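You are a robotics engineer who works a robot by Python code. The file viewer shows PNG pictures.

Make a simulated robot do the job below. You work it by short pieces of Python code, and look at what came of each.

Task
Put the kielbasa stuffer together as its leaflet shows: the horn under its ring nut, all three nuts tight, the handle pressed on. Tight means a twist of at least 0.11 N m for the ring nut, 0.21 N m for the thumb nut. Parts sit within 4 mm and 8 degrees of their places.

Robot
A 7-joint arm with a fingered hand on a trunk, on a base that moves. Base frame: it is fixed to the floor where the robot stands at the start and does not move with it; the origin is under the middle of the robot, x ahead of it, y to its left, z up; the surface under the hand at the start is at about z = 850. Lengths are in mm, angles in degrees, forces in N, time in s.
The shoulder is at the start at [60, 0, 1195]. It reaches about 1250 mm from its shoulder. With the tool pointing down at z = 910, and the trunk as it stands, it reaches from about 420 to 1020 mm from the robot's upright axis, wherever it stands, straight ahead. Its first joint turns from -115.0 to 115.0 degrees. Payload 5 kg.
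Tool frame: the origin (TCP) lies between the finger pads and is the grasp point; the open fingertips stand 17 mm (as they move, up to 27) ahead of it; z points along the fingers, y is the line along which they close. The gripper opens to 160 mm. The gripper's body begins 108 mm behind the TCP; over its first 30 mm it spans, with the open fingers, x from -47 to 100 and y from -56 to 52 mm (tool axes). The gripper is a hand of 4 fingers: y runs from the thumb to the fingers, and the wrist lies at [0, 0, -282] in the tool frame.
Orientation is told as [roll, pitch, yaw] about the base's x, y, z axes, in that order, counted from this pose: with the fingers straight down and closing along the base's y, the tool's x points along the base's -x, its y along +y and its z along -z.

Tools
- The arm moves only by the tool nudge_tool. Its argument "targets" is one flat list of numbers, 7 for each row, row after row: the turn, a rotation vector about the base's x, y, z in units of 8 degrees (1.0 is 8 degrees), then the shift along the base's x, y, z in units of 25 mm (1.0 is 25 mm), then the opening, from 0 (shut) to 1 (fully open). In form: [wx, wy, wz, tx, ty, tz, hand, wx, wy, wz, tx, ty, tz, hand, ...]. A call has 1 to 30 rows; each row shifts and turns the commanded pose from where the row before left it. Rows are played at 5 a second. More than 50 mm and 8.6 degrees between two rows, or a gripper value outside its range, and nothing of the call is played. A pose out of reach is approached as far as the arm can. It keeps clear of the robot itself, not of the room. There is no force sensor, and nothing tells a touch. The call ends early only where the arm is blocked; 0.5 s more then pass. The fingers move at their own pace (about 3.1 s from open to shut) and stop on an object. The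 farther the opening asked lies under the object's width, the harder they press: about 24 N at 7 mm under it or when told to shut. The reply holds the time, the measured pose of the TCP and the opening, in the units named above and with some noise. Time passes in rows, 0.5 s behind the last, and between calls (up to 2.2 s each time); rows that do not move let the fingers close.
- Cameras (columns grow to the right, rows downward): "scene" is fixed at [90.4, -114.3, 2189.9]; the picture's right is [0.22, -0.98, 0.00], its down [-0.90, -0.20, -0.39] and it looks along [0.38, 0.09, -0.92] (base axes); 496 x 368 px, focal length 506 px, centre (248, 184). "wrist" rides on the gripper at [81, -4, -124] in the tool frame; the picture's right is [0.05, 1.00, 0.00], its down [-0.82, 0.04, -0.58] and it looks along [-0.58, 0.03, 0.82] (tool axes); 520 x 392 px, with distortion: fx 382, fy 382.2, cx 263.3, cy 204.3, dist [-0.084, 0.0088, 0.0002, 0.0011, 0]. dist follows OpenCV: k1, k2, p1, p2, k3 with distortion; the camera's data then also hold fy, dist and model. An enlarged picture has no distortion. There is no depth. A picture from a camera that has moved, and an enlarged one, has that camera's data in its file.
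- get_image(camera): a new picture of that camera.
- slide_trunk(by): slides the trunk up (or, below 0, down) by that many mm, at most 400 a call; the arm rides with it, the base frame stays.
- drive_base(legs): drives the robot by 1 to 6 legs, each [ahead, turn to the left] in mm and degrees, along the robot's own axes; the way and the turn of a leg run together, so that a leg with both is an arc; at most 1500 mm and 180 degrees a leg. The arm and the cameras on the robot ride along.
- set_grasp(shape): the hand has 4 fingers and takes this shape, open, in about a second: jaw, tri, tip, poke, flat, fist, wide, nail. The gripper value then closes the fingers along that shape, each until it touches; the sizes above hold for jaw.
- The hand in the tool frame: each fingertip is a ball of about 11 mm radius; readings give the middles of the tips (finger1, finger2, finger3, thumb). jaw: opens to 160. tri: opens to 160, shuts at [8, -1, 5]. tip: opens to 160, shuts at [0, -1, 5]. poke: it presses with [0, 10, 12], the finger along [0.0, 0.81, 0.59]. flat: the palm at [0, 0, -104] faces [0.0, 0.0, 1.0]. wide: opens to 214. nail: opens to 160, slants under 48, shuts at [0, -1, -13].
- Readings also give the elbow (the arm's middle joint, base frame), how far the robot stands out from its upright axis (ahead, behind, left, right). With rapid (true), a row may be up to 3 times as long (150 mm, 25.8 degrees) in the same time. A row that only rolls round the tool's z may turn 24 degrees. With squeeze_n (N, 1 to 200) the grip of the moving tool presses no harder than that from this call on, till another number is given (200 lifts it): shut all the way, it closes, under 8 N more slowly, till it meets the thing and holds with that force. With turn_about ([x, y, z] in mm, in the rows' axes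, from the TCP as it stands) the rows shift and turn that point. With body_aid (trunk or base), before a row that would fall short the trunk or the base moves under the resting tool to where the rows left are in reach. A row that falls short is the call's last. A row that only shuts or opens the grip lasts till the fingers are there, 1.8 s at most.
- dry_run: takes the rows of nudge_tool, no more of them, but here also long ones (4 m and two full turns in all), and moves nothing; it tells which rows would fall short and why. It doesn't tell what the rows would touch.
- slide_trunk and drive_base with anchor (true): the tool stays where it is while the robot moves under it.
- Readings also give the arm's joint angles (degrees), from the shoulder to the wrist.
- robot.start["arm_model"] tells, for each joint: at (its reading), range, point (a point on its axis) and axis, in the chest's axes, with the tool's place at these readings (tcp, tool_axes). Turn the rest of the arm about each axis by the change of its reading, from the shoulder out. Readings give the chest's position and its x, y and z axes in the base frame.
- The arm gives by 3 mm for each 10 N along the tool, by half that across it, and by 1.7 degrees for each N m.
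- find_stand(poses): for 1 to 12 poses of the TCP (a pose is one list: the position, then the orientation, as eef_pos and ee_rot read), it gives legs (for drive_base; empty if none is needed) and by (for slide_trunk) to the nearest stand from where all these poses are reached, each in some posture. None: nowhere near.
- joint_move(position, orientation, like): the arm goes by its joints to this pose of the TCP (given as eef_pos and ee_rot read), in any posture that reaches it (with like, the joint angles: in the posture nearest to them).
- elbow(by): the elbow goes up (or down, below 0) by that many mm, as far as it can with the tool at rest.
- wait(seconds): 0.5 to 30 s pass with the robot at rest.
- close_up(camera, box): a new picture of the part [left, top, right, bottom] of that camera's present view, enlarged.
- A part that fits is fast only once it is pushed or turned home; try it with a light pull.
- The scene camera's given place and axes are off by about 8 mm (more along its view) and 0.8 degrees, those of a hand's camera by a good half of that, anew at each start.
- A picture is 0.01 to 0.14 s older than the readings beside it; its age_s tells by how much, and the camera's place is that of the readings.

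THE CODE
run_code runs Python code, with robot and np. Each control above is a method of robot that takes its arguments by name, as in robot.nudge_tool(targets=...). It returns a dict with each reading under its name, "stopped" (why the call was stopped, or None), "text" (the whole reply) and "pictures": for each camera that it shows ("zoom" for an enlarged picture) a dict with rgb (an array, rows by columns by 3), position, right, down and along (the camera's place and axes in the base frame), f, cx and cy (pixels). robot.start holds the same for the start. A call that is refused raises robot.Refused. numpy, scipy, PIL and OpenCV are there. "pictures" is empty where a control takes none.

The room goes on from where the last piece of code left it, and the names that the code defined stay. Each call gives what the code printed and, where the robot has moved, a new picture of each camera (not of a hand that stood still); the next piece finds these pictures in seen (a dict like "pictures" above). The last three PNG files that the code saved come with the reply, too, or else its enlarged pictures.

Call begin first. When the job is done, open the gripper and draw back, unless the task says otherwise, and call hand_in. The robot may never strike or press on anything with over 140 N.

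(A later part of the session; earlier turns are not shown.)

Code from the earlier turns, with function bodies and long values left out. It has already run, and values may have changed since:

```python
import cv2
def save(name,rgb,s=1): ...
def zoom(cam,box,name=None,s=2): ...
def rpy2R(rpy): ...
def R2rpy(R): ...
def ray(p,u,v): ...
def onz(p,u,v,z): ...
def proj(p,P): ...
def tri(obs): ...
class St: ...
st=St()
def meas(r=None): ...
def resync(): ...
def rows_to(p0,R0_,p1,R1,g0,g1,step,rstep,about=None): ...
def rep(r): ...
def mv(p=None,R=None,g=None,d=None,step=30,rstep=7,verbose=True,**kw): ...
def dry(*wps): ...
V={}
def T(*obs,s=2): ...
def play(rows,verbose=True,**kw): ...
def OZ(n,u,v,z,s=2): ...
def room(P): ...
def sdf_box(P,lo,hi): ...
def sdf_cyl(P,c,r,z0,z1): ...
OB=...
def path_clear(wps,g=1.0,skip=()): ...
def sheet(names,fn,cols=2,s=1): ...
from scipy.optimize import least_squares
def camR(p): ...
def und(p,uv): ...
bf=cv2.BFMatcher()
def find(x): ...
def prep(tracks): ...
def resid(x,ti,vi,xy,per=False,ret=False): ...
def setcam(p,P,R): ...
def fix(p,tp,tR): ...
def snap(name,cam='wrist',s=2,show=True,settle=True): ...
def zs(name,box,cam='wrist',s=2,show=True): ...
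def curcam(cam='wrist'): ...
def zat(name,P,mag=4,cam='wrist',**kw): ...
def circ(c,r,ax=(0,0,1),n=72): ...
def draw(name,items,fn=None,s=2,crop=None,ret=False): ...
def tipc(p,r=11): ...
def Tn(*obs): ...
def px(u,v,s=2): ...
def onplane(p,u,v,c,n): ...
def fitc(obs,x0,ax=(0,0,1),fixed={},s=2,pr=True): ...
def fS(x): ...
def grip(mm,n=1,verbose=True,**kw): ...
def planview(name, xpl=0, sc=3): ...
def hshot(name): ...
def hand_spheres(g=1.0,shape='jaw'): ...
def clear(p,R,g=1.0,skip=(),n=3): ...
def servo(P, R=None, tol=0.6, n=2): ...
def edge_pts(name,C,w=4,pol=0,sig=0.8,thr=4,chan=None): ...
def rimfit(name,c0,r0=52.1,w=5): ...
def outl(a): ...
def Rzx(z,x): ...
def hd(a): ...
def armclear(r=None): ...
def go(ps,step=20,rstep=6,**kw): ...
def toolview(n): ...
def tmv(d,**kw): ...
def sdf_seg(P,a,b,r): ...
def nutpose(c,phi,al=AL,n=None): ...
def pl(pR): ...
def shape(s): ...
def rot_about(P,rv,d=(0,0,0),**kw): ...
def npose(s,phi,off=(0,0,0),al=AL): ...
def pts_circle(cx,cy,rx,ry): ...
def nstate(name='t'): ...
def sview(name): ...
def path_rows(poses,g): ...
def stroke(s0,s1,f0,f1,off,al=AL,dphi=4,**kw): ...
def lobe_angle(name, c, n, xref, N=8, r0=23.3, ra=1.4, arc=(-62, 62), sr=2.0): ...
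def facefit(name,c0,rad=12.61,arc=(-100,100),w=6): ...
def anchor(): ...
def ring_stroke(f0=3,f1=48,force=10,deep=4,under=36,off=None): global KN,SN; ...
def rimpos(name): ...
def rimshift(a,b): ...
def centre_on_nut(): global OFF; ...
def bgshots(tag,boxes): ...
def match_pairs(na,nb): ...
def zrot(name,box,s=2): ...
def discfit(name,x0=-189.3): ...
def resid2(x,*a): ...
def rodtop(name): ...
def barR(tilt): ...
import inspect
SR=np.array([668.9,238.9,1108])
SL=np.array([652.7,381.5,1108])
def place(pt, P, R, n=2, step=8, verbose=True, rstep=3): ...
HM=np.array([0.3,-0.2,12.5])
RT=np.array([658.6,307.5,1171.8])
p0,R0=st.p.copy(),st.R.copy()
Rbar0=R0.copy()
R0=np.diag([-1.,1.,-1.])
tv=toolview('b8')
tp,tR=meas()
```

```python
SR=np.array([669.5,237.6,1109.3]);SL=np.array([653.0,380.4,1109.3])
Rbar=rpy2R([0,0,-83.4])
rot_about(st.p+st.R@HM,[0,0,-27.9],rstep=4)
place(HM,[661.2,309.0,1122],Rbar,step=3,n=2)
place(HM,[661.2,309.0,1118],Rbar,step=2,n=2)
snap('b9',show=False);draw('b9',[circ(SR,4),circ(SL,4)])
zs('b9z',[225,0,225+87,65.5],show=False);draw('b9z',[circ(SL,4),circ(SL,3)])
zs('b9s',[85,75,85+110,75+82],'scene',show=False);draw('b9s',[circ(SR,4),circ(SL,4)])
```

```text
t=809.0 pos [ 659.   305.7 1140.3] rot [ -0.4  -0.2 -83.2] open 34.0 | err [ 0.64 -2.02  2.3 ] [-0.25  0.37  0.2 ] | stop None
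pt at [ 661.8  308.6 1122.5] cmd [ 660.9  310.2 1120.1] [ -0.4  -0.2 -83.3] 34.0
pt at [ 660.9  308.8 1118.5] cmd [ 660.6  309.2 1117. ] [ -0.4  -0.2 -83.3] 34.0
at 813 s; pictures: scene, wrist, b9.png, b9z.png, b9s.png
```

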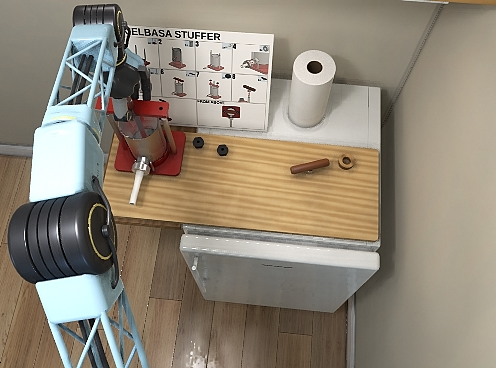

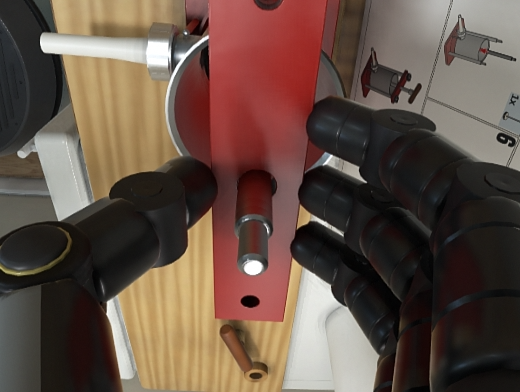

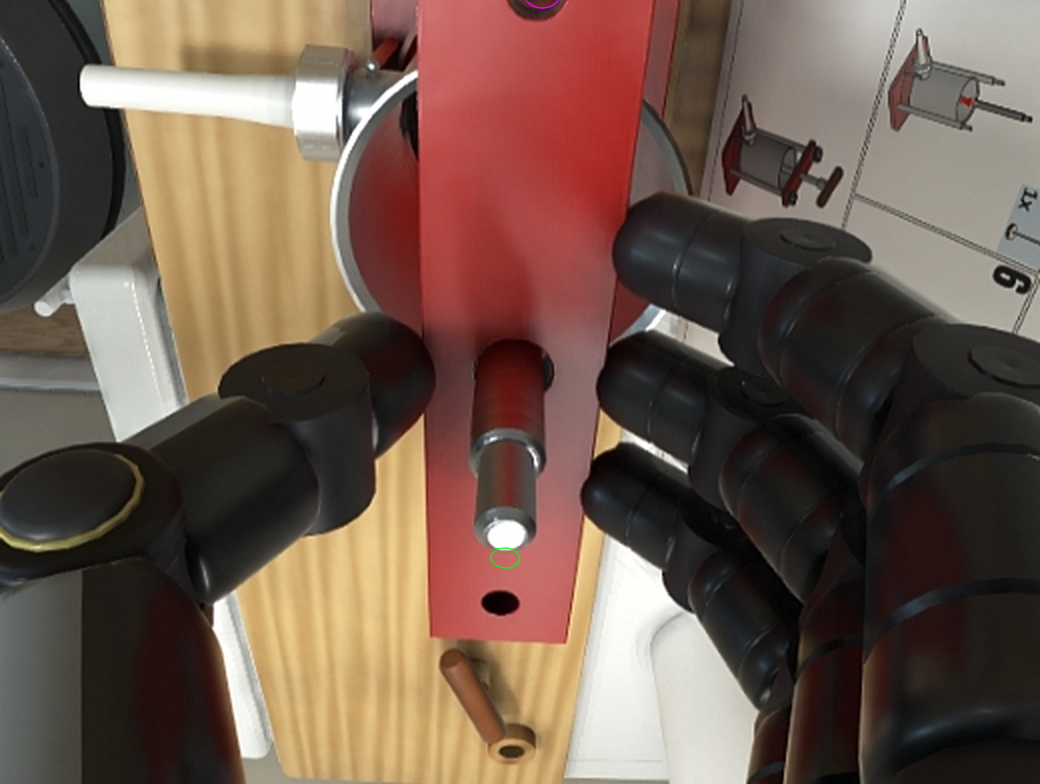

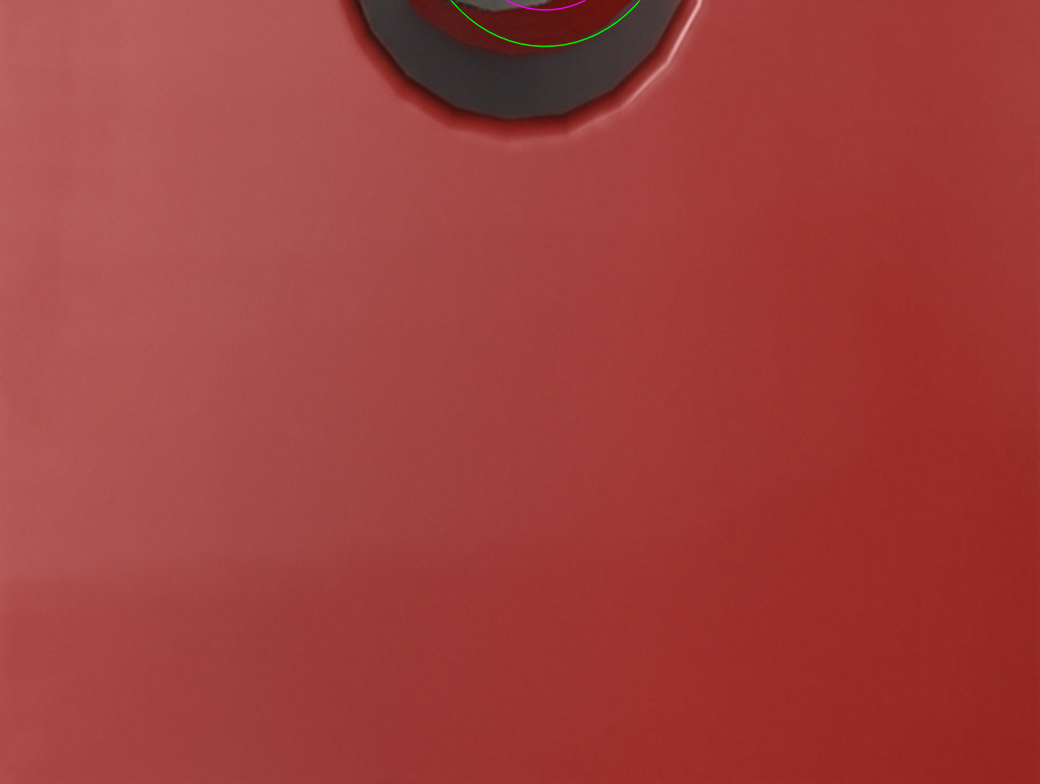

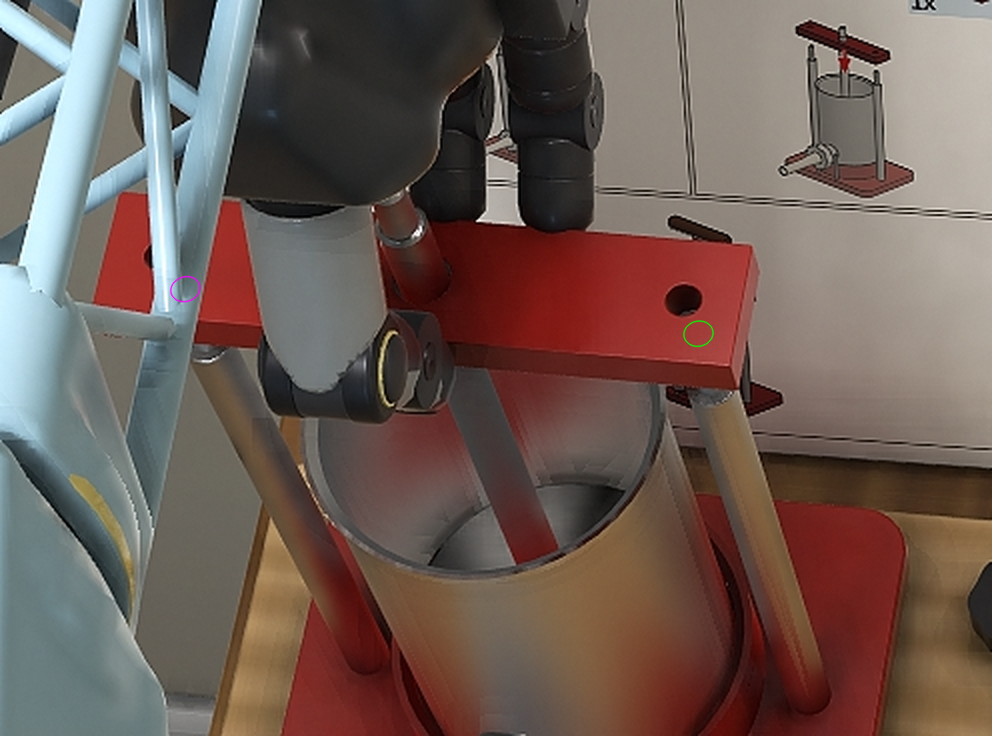

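```python
mv(d=[-0.4,0,0])
mv(d=[0,0,-7],step=1.5)
snap('b10');print(st.last['opening'],st.last['fingertips'])
zs('b10z',[225,0,225+87,65.5],show=False);draw('b10z',[circ(SL,4),circ(SL,3)])
zs('b10s',[85,75,85+110,75+82],'scene',show=False);draw('b10s',[circ(SR,4),circ(SL,4)])
```

```text
t=813.9 pos [ 660.7  308.3 1131.1] rot [ -0.3  -0.2 -83.4] open 34.0 | err [ 0.24 -0.67  1.58] [-0.23  0.28 -0.  ] | stop None
t=815.1 pos [ 660.4  308.9 1124.9] rot [ -0.3  -0.1 -83.5] open 34.0 | err [-0.06 -0.07  2.38] [-0.13  0.29 -0.1 ] | stop None
34.0 [[29.9, 26.9, 5.4], [-0.5, 26.6, 6.1], [-29.6, 26.9, 4.9], [-0.5, -28.9, 4.1]]
at 816 s; pictures: scene, wrist, b10.png, b10z.png, b10s.png
```

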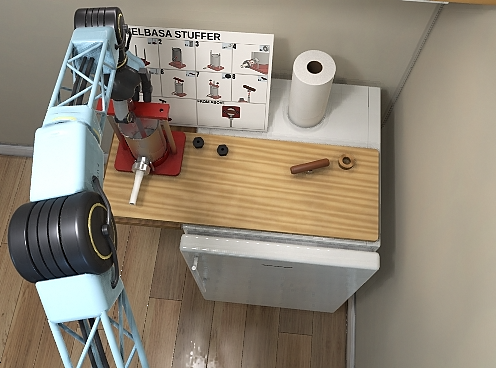

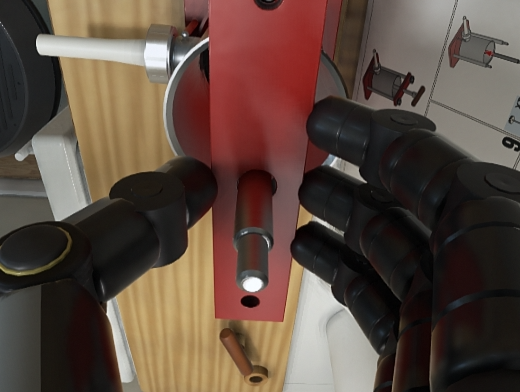

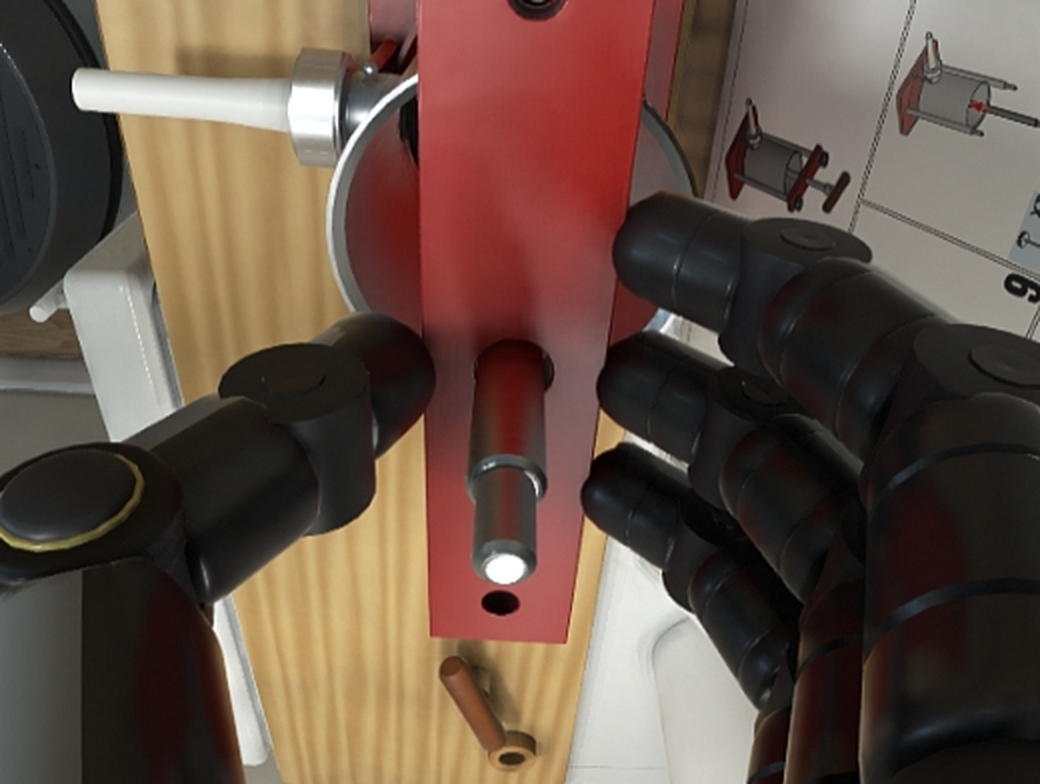

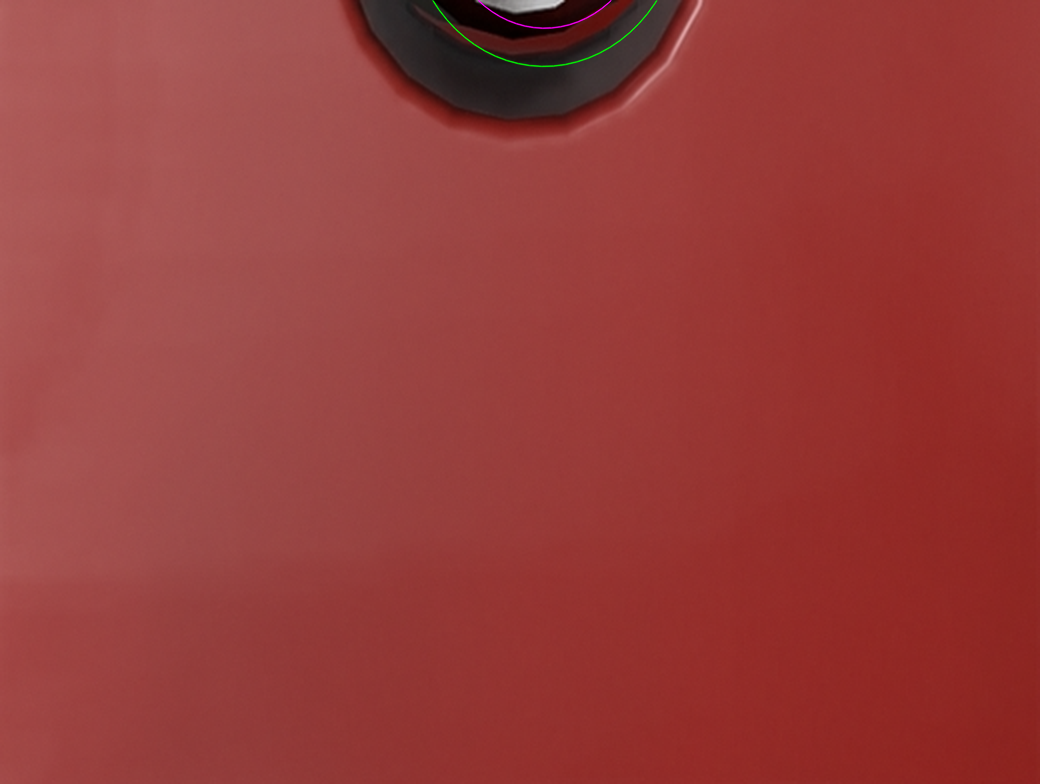

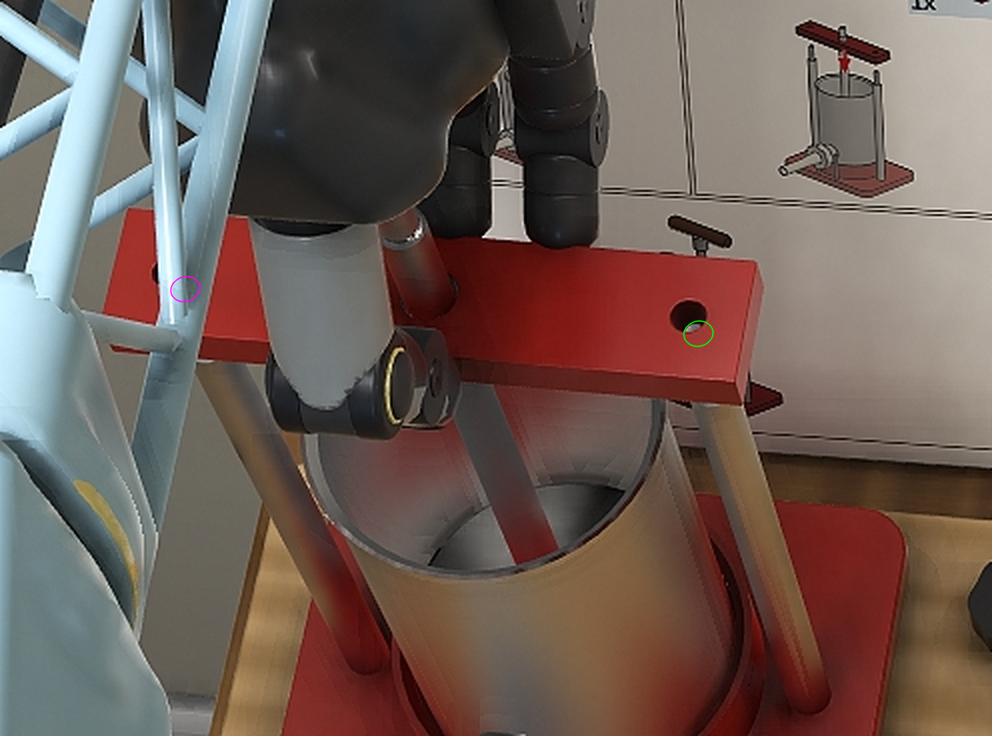

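```python
for dz in (-8,-8,-5,-3,-1.5):
    r=mv(d=[0,0,dz],step=2)
    if r['stopped']: break
snap('b11');print(st.last['opening'],st.last['fingertips'])
zs('b11s',[85,75,85+110,75+82],'scene',show=False);draw('b11s',[circ(SR,4),circ(SL,4),circ([*SR[:2],1095.3],5)])
```

```text
t=816.7 pos [ 661.2  308.  1115.3] rot [ -0.3  -0.1 -83.5] open 34.0 | err [ 0.74 -0.97  0.78] [-0.13  0.29 -0.1 ] | stop None
t=817.8 pos [ 661.2  309.  1108.5] rot [ -0.3  -0.1 -83.5] open 34.0 | err [0.74 0.03 1.98] [-0.13  0.29 -0.1 ] | stop None
t=818.9 pos [ 661.8  309.  1102.7] rot [ -0.4  -0.1 -83.4] open 34.0 | err [1.34 0.03 1.18] [-0.15  0.39 -0.  ] | stop None
t=819.5 pos [ 662.   310.4 1100.7] rot [ -0.4  -0.2 -83.4] open 34.0 | err [1.54 1.43 2.18] [-0.24  0.37 -0.  ] | stop None
t=819.8 pos [ 662.1  310.1 1100.5] rot [ -0.3  -0.2 -83.4] open 34.0 | err [1.64 1.13 3.48] [-0.23  0.28 -0.  ] | stop None
34.0 [[29.9, 26.9, 5.4], [-0.5, 26.6, 6.1], [-29.6, 26.9, 4.9], [-0.5, -28.9, 4.1]]
at 820 s; pictures: scene, wrist, b11.png, b11s.png
```

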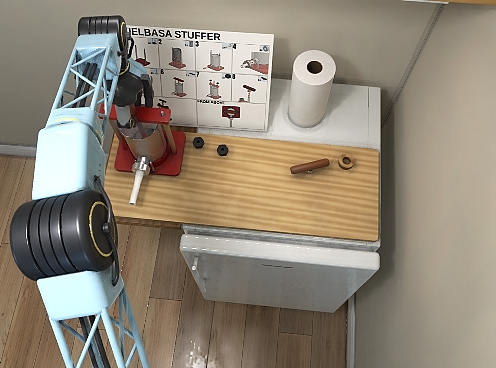

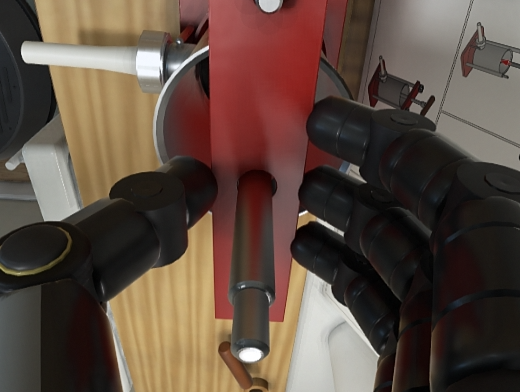

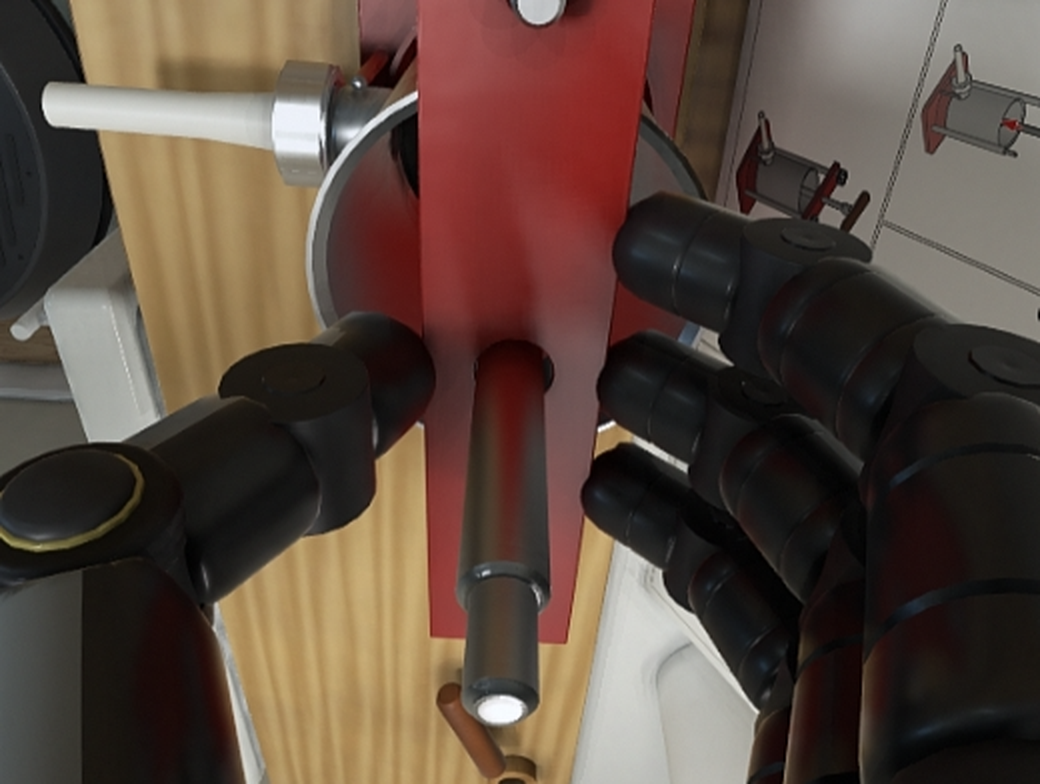

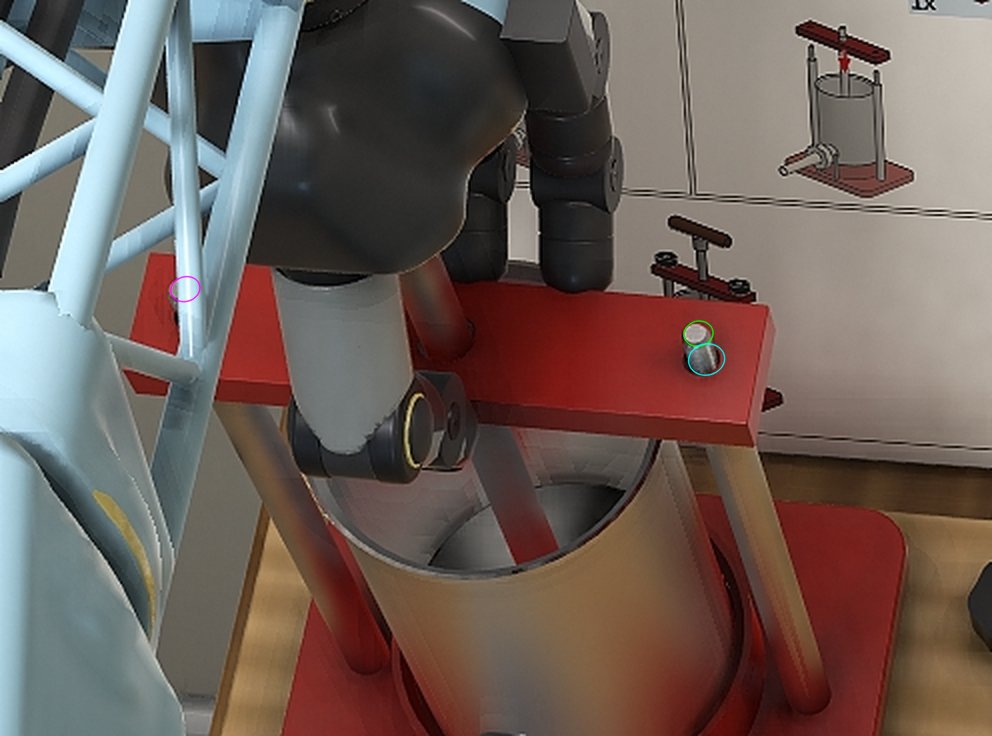

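```python
mv(d=[0,0,1.5])
grip(45,2);grip(75,2)
anchor()
mv(d=[0,0,22],step=8);print(armclear())
snap('b12',show=False)
mv(d=-hd(96.5)*75,step=15);print(armclear())
snap('b13',show=False)
mv(d=-hd(96.5)*70,step=15);print(armclear())
snap('b14')
zs('b14s',[85,75,85+160,75+119],'scene')
```

```text
t=820.9 pos [ 662.1  310.4 1100.6] rot [ -0.3  -0.2 -83.4] open 34.0 | err [1.64 1.43 2.08] [-0.23  0.28 -0.  ] | stop None
open 43.9 [[30.7, 31.7, 5.9], [0.2, 32.7, 6.2], [-30.1, 31.8, 5.4], [0.2, -35.6, 4.6]]
open 74.0 [[30.3, 48.1, 7.2], [0.0, 47.0, 6.4], [-29.8, 47.1, 7.1], [0.2, -49.5, 4.3]]
t=824.6 pos [ 659.8  308.  1122.5] rot [ -0.3  -0.2 -83.4] open 74.0 | err [-0.95 -1.4   0.83] [-0.08  0.08  0.04] | stop None
[(36, 'shelf'), (176, 'rod'), (248, 'postR')]
t=826.5 pos [ 669.5  235.1 1121.2] rot [ -0.4  -0.1 -83.5] open 74.0 | err [ 0.26  0.22 -0.47] [ 0.01  0.19 -0.06] | stop None
[(37, 'shelf'), (185, 'rod'), (240, 'postR')]
t=828.4 pos [ 677.2  165.8 1122.1] rot [ -0.3  -0.2 -83.3] open 74.0 | err [0.03 0.47 0.43] [-0.08  0.08  0.14] | stop None
[(36, 'shelf'), (214, 'rod'), (248, 'postR')]
at 829 s; pictures: scene, wrist, b14.png, b14s.png
```

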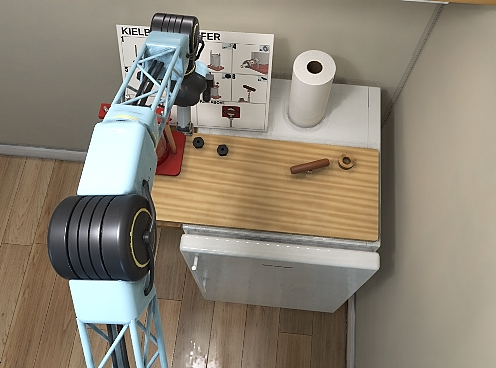

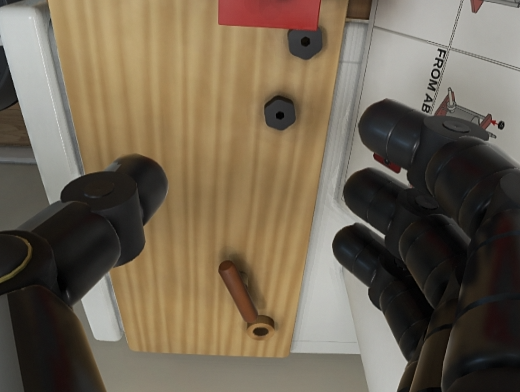

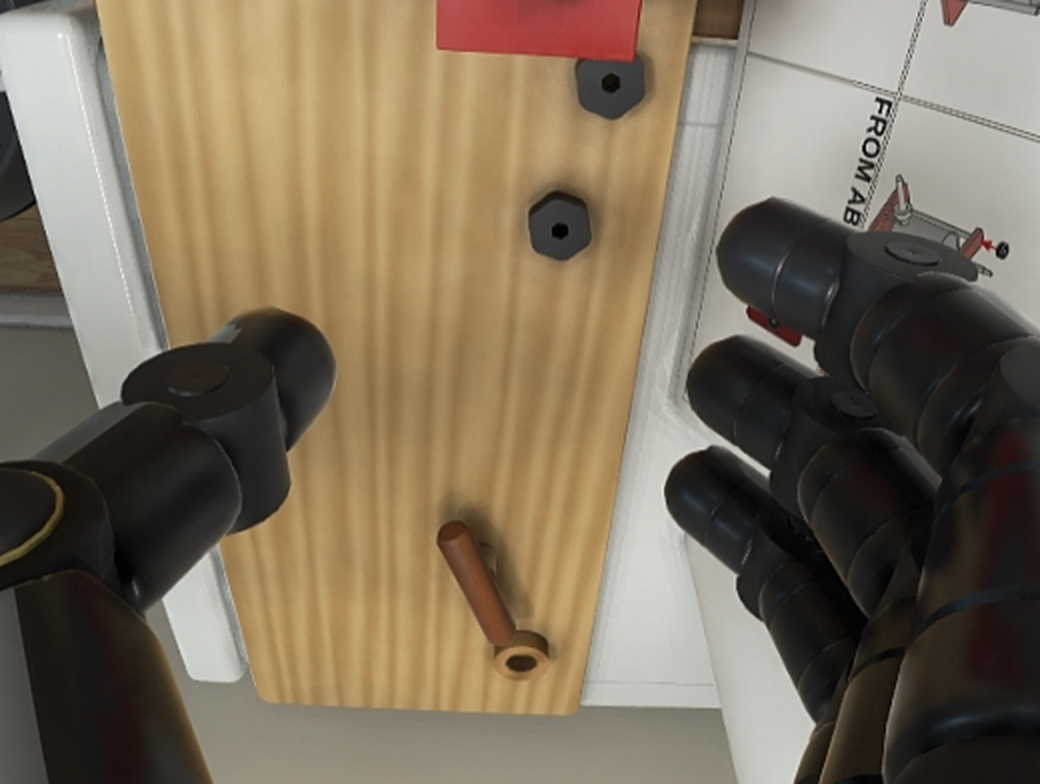

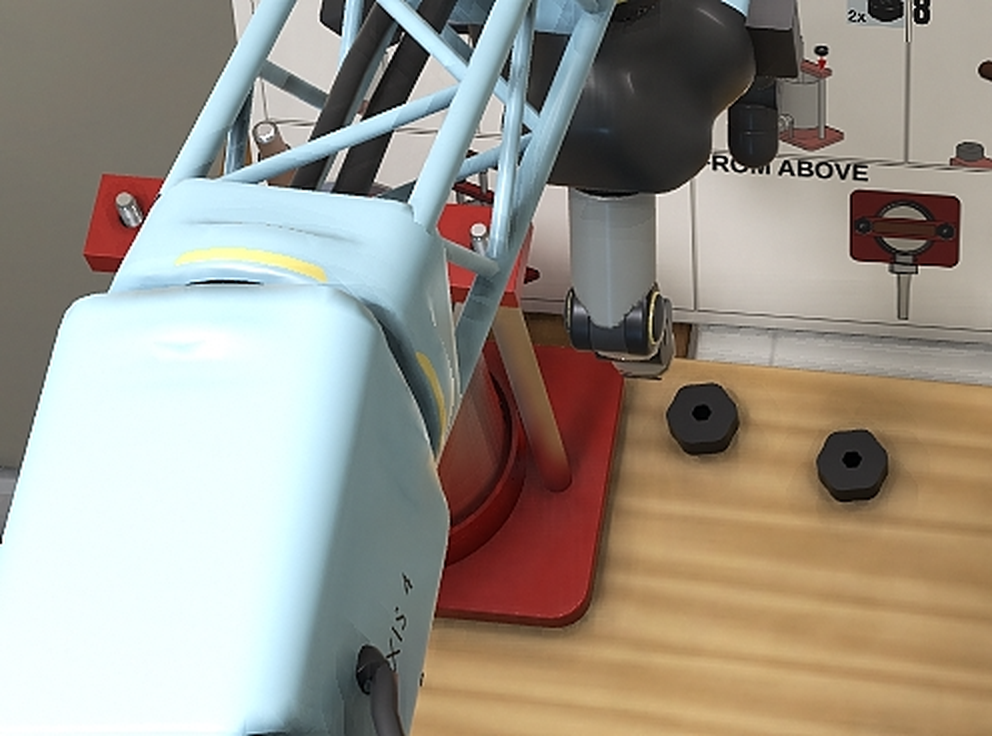

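```python
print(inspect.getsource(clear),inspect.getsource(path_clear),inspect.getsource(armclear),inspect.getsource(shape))
for k,v in OB.items(): print(k,v if not callable(v) else 'fn')
print([ (j['at'],j['range']) for j in robot.start['arm_model']['joints']] if 'joints' in robot.start['arm_model'] else robot.start['arm_model'])
print(OZ('b14',560,231,884),OZ('b14',611,83,884))
import types
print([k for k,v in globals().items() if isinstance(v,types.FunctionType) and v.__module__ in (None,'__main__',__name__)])
```

```text
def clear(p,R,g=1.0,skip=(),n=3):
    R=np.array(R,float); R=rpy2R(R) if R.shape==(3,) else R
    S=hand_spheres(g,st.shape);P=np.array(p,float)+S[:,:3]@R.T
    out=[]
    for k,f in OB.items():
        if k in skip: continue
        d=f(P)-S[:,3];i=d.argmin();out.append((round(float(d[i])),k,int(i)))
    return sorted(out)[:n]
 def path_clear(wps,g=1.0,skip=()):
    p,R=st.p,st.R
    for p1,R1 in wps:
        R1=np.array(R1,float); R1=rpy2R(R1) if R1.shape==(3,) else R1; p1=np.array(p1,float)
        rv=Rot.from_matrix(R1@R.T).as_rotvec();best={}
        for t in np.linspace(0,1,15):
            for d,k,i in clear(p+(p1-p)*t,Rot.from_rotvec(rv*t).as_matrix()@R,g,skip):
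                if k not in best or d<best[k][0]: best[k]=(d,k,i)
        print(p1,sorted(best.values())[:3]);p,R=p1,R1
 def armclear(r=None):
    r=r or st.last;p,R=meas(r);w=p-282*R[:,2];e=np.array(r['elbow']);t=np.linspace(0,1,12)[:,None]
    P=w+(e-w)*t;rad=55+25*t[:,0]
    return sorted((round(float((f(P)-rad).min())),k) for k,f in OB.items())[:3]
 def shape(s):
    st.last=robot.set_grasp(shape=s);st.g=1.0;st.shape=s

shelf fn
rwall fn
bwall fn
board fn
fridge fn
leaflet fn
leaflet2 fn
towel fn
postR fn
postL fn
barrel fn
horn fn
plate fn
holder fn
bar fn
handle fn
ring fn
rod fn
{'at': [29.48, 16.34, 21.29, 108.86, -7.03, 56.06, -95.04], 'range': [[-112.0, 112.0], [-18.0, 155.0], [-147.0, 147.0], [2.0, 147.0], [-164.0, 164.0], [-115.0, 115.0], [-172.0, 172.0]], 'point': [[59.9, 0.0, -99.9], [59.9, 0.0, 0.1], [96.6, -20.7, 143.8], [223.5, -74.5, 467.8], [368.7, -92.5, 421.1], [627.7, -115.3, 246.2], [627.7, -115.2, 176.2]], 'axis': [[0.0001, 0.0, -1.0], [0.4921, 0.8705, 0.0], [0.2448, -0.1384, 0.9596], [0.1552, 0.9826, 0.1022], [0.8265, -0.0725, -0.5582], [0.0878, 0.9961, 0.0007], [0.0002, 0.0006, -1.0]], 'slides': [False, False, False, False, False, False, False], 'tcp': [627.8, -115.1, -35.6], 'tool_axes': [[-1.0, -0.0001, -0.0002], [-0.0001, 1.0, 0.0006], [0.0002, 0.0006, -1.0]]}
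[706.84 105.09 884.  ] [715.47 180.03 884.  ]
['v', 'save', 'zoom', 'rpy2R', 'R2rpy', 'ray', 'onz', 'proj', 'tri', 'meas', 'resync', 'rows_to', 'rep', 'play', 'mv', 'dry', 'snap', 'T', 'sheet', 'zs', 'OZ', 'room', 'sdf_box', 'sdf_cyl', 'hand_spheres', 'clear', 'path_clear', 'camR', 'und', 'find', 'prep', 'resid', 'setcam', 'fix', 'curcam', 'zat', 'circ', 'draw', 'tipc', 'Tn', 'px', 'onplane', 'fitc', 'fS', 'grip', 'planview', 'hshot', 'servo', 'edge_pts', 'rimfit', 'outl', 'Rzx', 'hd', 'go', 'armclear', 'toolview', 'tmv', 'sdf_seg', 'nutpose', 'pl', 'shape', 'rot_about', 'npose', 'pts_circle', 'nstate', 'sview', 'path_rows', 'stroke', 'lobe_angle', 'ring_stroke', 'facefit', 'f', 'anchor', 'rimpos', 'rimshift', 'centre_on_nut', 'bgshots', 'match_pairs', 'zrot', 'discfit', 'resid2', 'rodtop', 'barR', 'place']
at 829 s; pictures: none, as the robot has not moved
```

```python
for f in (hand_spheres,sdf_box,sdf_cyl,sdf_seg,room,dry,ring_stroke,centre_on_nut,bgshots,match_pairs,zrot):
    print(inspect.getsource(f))
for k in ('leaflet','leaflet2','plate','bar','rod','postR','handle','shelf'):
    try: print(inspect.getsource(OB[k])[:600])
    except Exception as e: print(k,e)
for z in (870,900,950,1000,1050,1100,1150,1200):
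    P=np.array([[*(hd(6.4)[:2]*X+hd(96.4)[:2]*100),z] for X in range(760,960)])
    d=np.minimum(OB['leaflet'](P),OB['leaflet2'](P));print(z,760+np.argmax(d<0),d.min())
```

```text
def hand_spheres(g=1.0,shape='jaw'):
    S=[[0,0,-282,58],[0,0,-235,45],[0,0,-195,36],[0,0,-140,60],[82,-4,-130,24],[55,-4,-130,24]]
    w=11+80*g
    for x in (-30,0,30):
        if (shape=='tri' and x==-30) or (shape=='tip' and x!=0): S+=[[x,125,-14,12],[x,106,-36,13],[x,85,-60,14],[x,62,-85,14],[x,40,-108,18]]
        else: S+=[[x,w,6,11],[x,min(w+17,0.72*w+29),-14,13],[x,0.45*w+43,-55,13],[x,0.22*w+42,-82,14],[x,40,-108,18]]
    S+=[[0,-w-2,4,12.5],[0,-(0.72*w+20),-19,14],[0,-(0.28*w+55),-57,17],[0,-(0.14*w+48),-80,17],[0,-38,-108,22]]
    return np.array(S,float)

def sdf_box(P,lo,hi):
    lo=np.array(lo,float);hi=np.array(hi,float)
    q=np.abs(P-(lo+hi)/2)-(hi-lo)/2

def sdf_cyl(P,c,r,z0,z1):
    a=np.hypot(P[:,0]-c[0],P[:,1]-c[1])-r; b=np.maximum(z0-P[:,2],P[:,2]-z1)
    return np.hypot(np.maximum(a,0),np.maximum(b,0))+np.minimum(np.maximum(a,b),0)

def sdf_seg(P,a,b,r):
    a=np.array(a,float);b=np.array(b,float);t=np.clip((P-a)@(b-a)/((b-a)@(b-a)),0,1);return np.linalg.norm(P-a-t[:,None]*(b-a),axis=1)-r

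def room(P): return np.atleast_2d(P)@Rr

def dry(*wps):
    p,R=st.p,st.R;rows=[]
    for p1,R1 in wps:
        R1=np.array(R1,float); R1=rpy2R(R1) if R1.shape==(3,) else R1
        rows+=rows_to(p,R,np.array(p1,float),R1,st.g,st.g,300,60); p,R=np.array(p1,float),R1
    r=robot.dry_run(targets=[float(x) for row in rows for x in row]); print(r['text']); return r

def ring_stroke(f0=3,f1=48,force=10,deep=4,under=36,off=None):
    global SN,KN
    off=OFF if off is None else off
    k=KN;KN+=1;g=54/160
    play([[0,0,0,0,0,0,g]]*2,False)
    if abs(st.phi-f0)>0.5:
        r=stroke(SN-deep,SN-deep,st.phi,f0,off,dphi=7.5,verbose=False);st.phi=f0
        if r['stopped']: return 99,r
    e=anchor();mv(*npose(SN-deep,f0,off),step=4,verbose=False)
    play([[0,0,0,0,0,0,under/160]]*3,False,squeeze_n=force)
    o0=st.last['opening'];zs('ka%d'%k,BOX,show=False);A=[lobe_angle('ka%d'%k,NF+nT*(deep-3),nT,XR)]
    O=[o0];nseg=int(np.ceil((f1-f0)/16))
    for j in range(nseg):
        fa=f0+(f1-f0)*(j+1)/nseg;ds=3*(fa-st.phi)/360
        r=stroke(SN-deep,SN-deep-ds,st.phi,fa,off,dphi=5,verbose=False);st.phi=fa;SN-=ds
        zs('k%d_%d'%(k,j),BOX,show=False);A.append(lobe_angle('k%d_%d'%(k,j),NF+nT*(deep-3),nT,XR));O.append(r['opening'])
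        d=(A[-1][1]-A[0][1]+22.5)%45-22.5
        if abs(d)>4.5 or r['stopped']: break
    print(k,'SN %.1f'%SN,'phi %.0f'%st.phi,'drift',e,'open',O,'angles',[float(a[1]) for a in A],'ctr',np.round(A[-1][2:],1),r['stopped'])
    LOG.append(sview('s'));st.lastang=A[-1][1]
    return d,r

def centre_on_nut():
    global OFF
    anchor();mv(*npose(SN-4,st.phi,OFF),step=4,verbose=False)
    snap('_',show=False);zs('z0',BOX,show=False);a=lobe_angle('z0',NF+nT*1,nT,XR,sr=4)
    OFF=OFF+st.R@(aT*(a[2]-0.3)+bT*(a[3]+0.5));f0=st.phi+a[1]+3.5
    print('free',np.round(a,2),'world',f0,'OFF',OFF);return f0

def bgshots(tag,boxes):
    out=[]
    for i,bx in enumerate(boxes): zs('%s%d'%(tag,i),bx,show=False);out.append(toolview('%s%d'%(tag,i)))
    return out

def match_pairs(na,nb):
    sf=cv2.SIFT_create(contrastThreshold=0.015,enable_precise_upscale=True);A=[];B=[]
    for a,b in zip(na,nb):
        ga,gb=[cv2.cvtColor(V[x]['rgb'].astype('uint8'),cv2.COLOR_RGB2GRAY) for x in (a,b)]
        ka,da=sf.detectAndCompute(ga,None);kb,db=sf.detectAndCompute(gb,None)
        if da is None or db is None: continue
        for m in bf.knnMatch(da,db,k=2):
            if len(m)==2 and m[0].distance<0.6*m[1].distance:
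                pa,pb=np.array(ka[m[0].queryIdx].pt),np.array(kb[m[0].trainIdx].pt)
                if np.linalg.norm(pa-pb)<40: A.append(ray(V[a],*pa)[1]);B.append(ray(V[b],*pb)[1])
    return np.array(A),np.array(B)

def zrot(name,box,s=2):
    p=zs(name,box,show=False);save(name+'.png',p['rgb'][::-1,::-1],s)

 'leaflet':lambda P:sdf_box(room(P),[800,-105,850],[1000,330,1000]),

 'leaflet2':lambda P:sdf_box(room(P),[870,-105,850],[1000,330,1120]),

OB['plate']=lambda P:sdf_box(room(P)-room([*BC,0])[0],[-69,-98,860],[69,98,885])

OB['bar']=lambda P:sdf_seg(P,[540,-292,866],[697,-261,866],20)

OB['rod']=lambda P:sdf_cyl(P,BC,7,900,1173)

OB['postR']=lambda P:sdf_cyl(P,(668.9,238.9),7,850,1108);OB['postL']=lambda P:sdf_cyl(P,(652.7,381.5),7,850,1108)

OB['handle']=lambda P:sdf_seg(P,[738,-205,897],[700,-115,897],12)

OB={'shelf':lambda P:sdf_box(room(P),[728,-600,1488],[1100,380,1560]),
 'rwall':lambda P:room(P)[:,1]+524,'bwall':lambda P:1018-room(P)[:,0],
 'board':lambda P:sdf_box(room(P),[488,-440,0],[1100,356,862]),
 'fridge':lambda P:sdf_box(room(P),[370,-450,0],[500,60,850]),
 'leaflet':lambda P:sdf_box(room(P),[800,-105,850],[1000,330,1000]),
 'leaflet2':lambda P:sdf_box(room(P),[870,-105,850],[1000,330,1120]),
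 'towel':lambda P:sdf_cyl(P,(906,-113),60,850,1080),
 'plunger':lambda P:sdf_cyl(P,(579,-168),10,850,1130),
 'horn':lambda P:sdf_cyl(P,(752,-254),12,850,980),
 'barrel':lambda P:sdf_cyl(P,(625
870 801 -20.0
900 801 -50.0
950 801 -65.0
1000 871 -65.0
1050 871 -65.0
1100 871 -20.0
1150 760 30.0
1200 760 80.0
at 829 s; pictures: none, as the robot has not moved
```

```python
BM=np.array([661.2,309.0,0])
OB['bar']=lambda P:sdf_box(room(P)-room(BM)[0],[-19,-88,1081],[19,88,1096])
N1=np.array([707.2,105.4,884.]);N2=np.array([716.0,180.4,884.])
OB['n2']=lambda P:sdf_cyl(P,N2,18,865,884)
st.shape='tip'
wps=[([670,80,1100],[0,0,-83.5]),([670,80,1060],[0,0,-143.5]),([670,80,1020],[0,0,-203.5]),([*N1[:2],950],[0,0,-203.5])]
dry(*wps);path_clear(wps,0.3)
print(clear([*N1[:2],884],[0,0,-203.5],0.3,n=5))
for psi in (-83.5,-113.5,-143.5,-173.5,-203.5,-233.5,-263.5,-23.5,6.5,36.5): print(psi,clear([*N2[:2],884],[0,0,psi],0.3,skip=('n2','board'),n=4))
st.shape='jaw'
```

```text
every row is in reach
fingertips at the last pose, as now bent (base frame): [[716.0, 49.0, 944.0], [689.0, 62.0, 943.0], [661.0, 74.0, 943.0], [727.0, 151.0, 946.0]]
[ 670.   80. 1100.] [(34, 'shelf', 0), (44, 'leaflet2', 6), (51, 'bar', 11)]
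[ 670.   80. 1060.] [(55, 'leaflet2', 16), (61, 'shelf', 0), (70, 'leaflet', 16)]
[ 670.   80. 1020.] [(59, 'bar', 23), (70, 'postR', 23), (71, 'leaflet', 16)]
[707.2 105.4 950. ] [(37, 'leaflet', 23), (54, 'n2', 21), (58, 'leaflet2', 4)]
[(-5, 'leaflet', 4), (1, 'board', 11), (11, 'n2', 21), (58, 'leaflet2', 4), (60, 'plate', 22)]
-83.5 [(-60, 'leaflet', 6), (-11, 'barrel', 4), (1, 'leaflet2', 6), (6, 'postR', 5)]
-113.5 [(-60, 'leaflet', 16), (3, 'leaflet2', 16), (6, 'plate', 21), (8, 'postR', 3)]
-143.5 [(-32, 'leaflet', 16), (-13, 'postR', 23), (-7, 'plate', 21), (11, 'bar', 1)]
-173.5 [(-12, 'plate', 21), (-10, 'leaflet', 4), (8, 'postR', 3), (11, 'bar', 1)]
-203.5 [(-10, 'leaflet', 4), (-7, 'plate', 21), (8, 'postR', 3), (11, 'bar', 1)]
-233.5 [(-5, 'leaflet', 23), (6, 'plate', 21), (8, 'postR', 3), (11, 'bar', 1)]
-263.5 [(-13, 'leaflet', 23), (8, 'postR', 3), (9, 'plate', 6), (11, 'bar', 1)]
-23.5 [(-32, 'leaflet', 6), (-4, 'plate', 11), (8, 'barrel', 18), (8, 'postR', 3)]
6.5 [(-49, 'barrel', 16), (-11, 'postR', 19), (-9, 'plate', 11), (-4, 'rod', 16)]
36.5 [(-51, 'barrel', 6), (-6, 'rod', 6), (-4, 'plate', 11), (-3, 'postR', 13)]
at 829 s; pictures: scene, wrist
```

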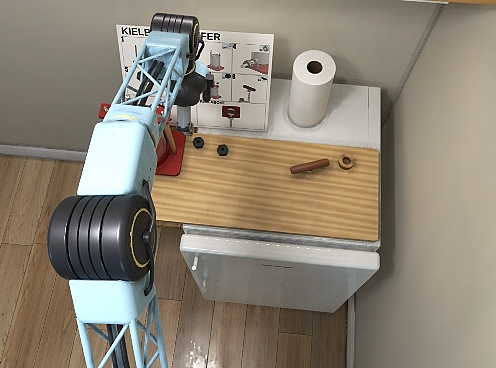

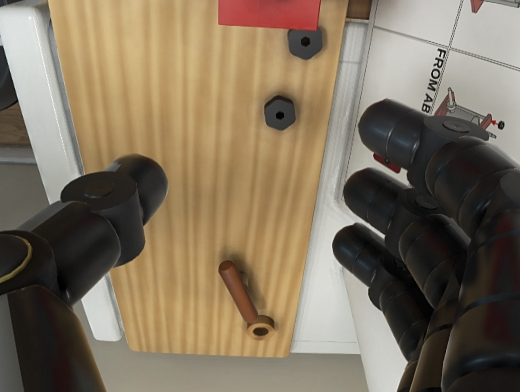

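```python
sf=cv2.SIFT_create(contrastThreshold=0.02,enable_precise_upscale=True);PP=[]
def kp(n):
    g=cv2.resize(cv2.cvtColor(V[n]['rgb'].astype('uint8'),cv2.COLOR_RGB2GRAY),None,fx=2,fy=2,interpolation=cv2.INTER_CUBIC);return sf.detectAndCompute(g,None)
KP={n:kp(n) for n in ('b2','b3','b4','b5','b7','b11','b12','b13','b14')}
for a,b in [('b12','b13'),('b13','b14'),('b4','b7'),('b3','b5'),('b2','b3'),('b4','b13'),('b5','b11')]:
    (ka,da),(kb,db)=KP[a],KP[b]
    for m in bf.knnMatch(da,db,k=2):
        if m[0].distance<0.7*m[1].distance:
            pa,pb=ka[m[0].queryIdx].pt,kb[m[0].trainIdx].pt
            if np.hypot(pa[0]-pb[0],pa[1]-pb[1])<8: continue
            P,e=T((a,*pa),(b,*pb));q=room(P)[0]
            if max(e)<0.8 and 780<q[0]<1000 and 870<q[2]<1200: PP.append(q)
PP=np.array(PP);print(len(PP))
r=least_squares(lambda c:c[0]+c[1]*(PP[:,2]-900)+c[2]*(PP[:,1]-100)-PP[:,0],[830,0.3,0],loss='cauchy',f_scale=3);print(r.x,np.median(np.abs(r.fun)),PP.min(0),PP.max(0))
LF=r.x
```

```text
203
[817.26   0.59   0.03] 2.980605340570719 [787.33  96.84 886.61] [ 888.76  280.   1017.55]
at 829 s; pictures: none, as the robot has not moved
```

```python
def lf(P):
    q=room(P);d1=(812+0.55*(q[:,2]-900)-q[:,0])/np.hypot(1,.55)
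    d2=np.maximum(q[:,2]-1125,np.maximum(-105-q[:,1],q[:,1]-335))
    return np.where((d1>0)&(d2>0),np.hypot(d1,d2),np.maximum(d1,d2))
OB['leaflet']=lf;OB.pop('leaflet2')
go([([670,80,1100],[0,0,-83.5]),([670,80,1060],[0,0,-143.5]),([670,80,1020],[0,0,-203.5])],step=20,rstep=8)
shape('tip');grip(56,2)
go([([*N1[:2],950],[0,0,-203.5])],step=15)
snap('n1a');zat('n1z',N1,4)
print(st.last['fingertips'])
```

```text
t=830.4 pos [ 669.8   79.9 1099.9] rot [  0.1  -0.1 -83.4] open 74.0 | err [-0.2 -0.1 -0.1] [-0.09 -0.11  0.1 ] | stop None
    elbow [237.0, 89.0, 1549.2] [-16.5, 40.7, -17.0, 77.2, 12.2, 63.7, -8.8] [(64, 'shelf'), (251, 'rod'), (258, 'postR')]
t=832.5 pos [ 670.2   78.5 1060.3] rot [   0.     0.2 -143.4] open 74.0 | err [ 0.2 -1.5  0.3] [ 0.12 -0.16  0.1 ] | stop None
    elbow [247.3, 135.5, 1523.3] [-24.2, 45.2, -30.1, 79.0, 23.9, 61.9, 43.4] [(100, 'shelf'), (225, 'postR'), (227, 'rod')]
t=834.6 pos [ 670.2   80.3 1022. ] rot [  0.   -0.2 156.5] open 74.0 | err [0.2 0.3 2. ] [0.08 0.18 0.  ] | stop None
    elbow [257.0, 179.2, 1484.0] [-30.2, 50.9, -41.0, 79.9, 35.1, 62.3, 96.6] [(132, 'shelf'), (193, 'postR'), (196, 'bar')]
open 56.4 [[29.1, 123.3, -14.2], [0.1, 39.1, 5.9], [-30.2, 124.7, -14.7], [0.3, -41.2, 4.3]]
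t=840.1 pos [707.3 105.6 949.6] rot [  0.1  -0.3 156.6] open 56.5 | err [ 0.1  0.2 -0.4] [0.03 0.32 0.1 ] | stop None
    elbow [296.2, 187.4, 1426.7] [-28.6, 58.9, -39.0, 72.8, 38.0, 61.3, 98.4] [(126, 'bar'), (126, 'postR'), (148, 'rod')]
[[29.1, 123.3, -14.2], [0.1, 39.1, 5.9], [-30.2, 124.7, -14.7], [0.3, -41.2, 4.3]]
at 841 s; pictures: scene, wrist, n1a.png, n1z.png
```

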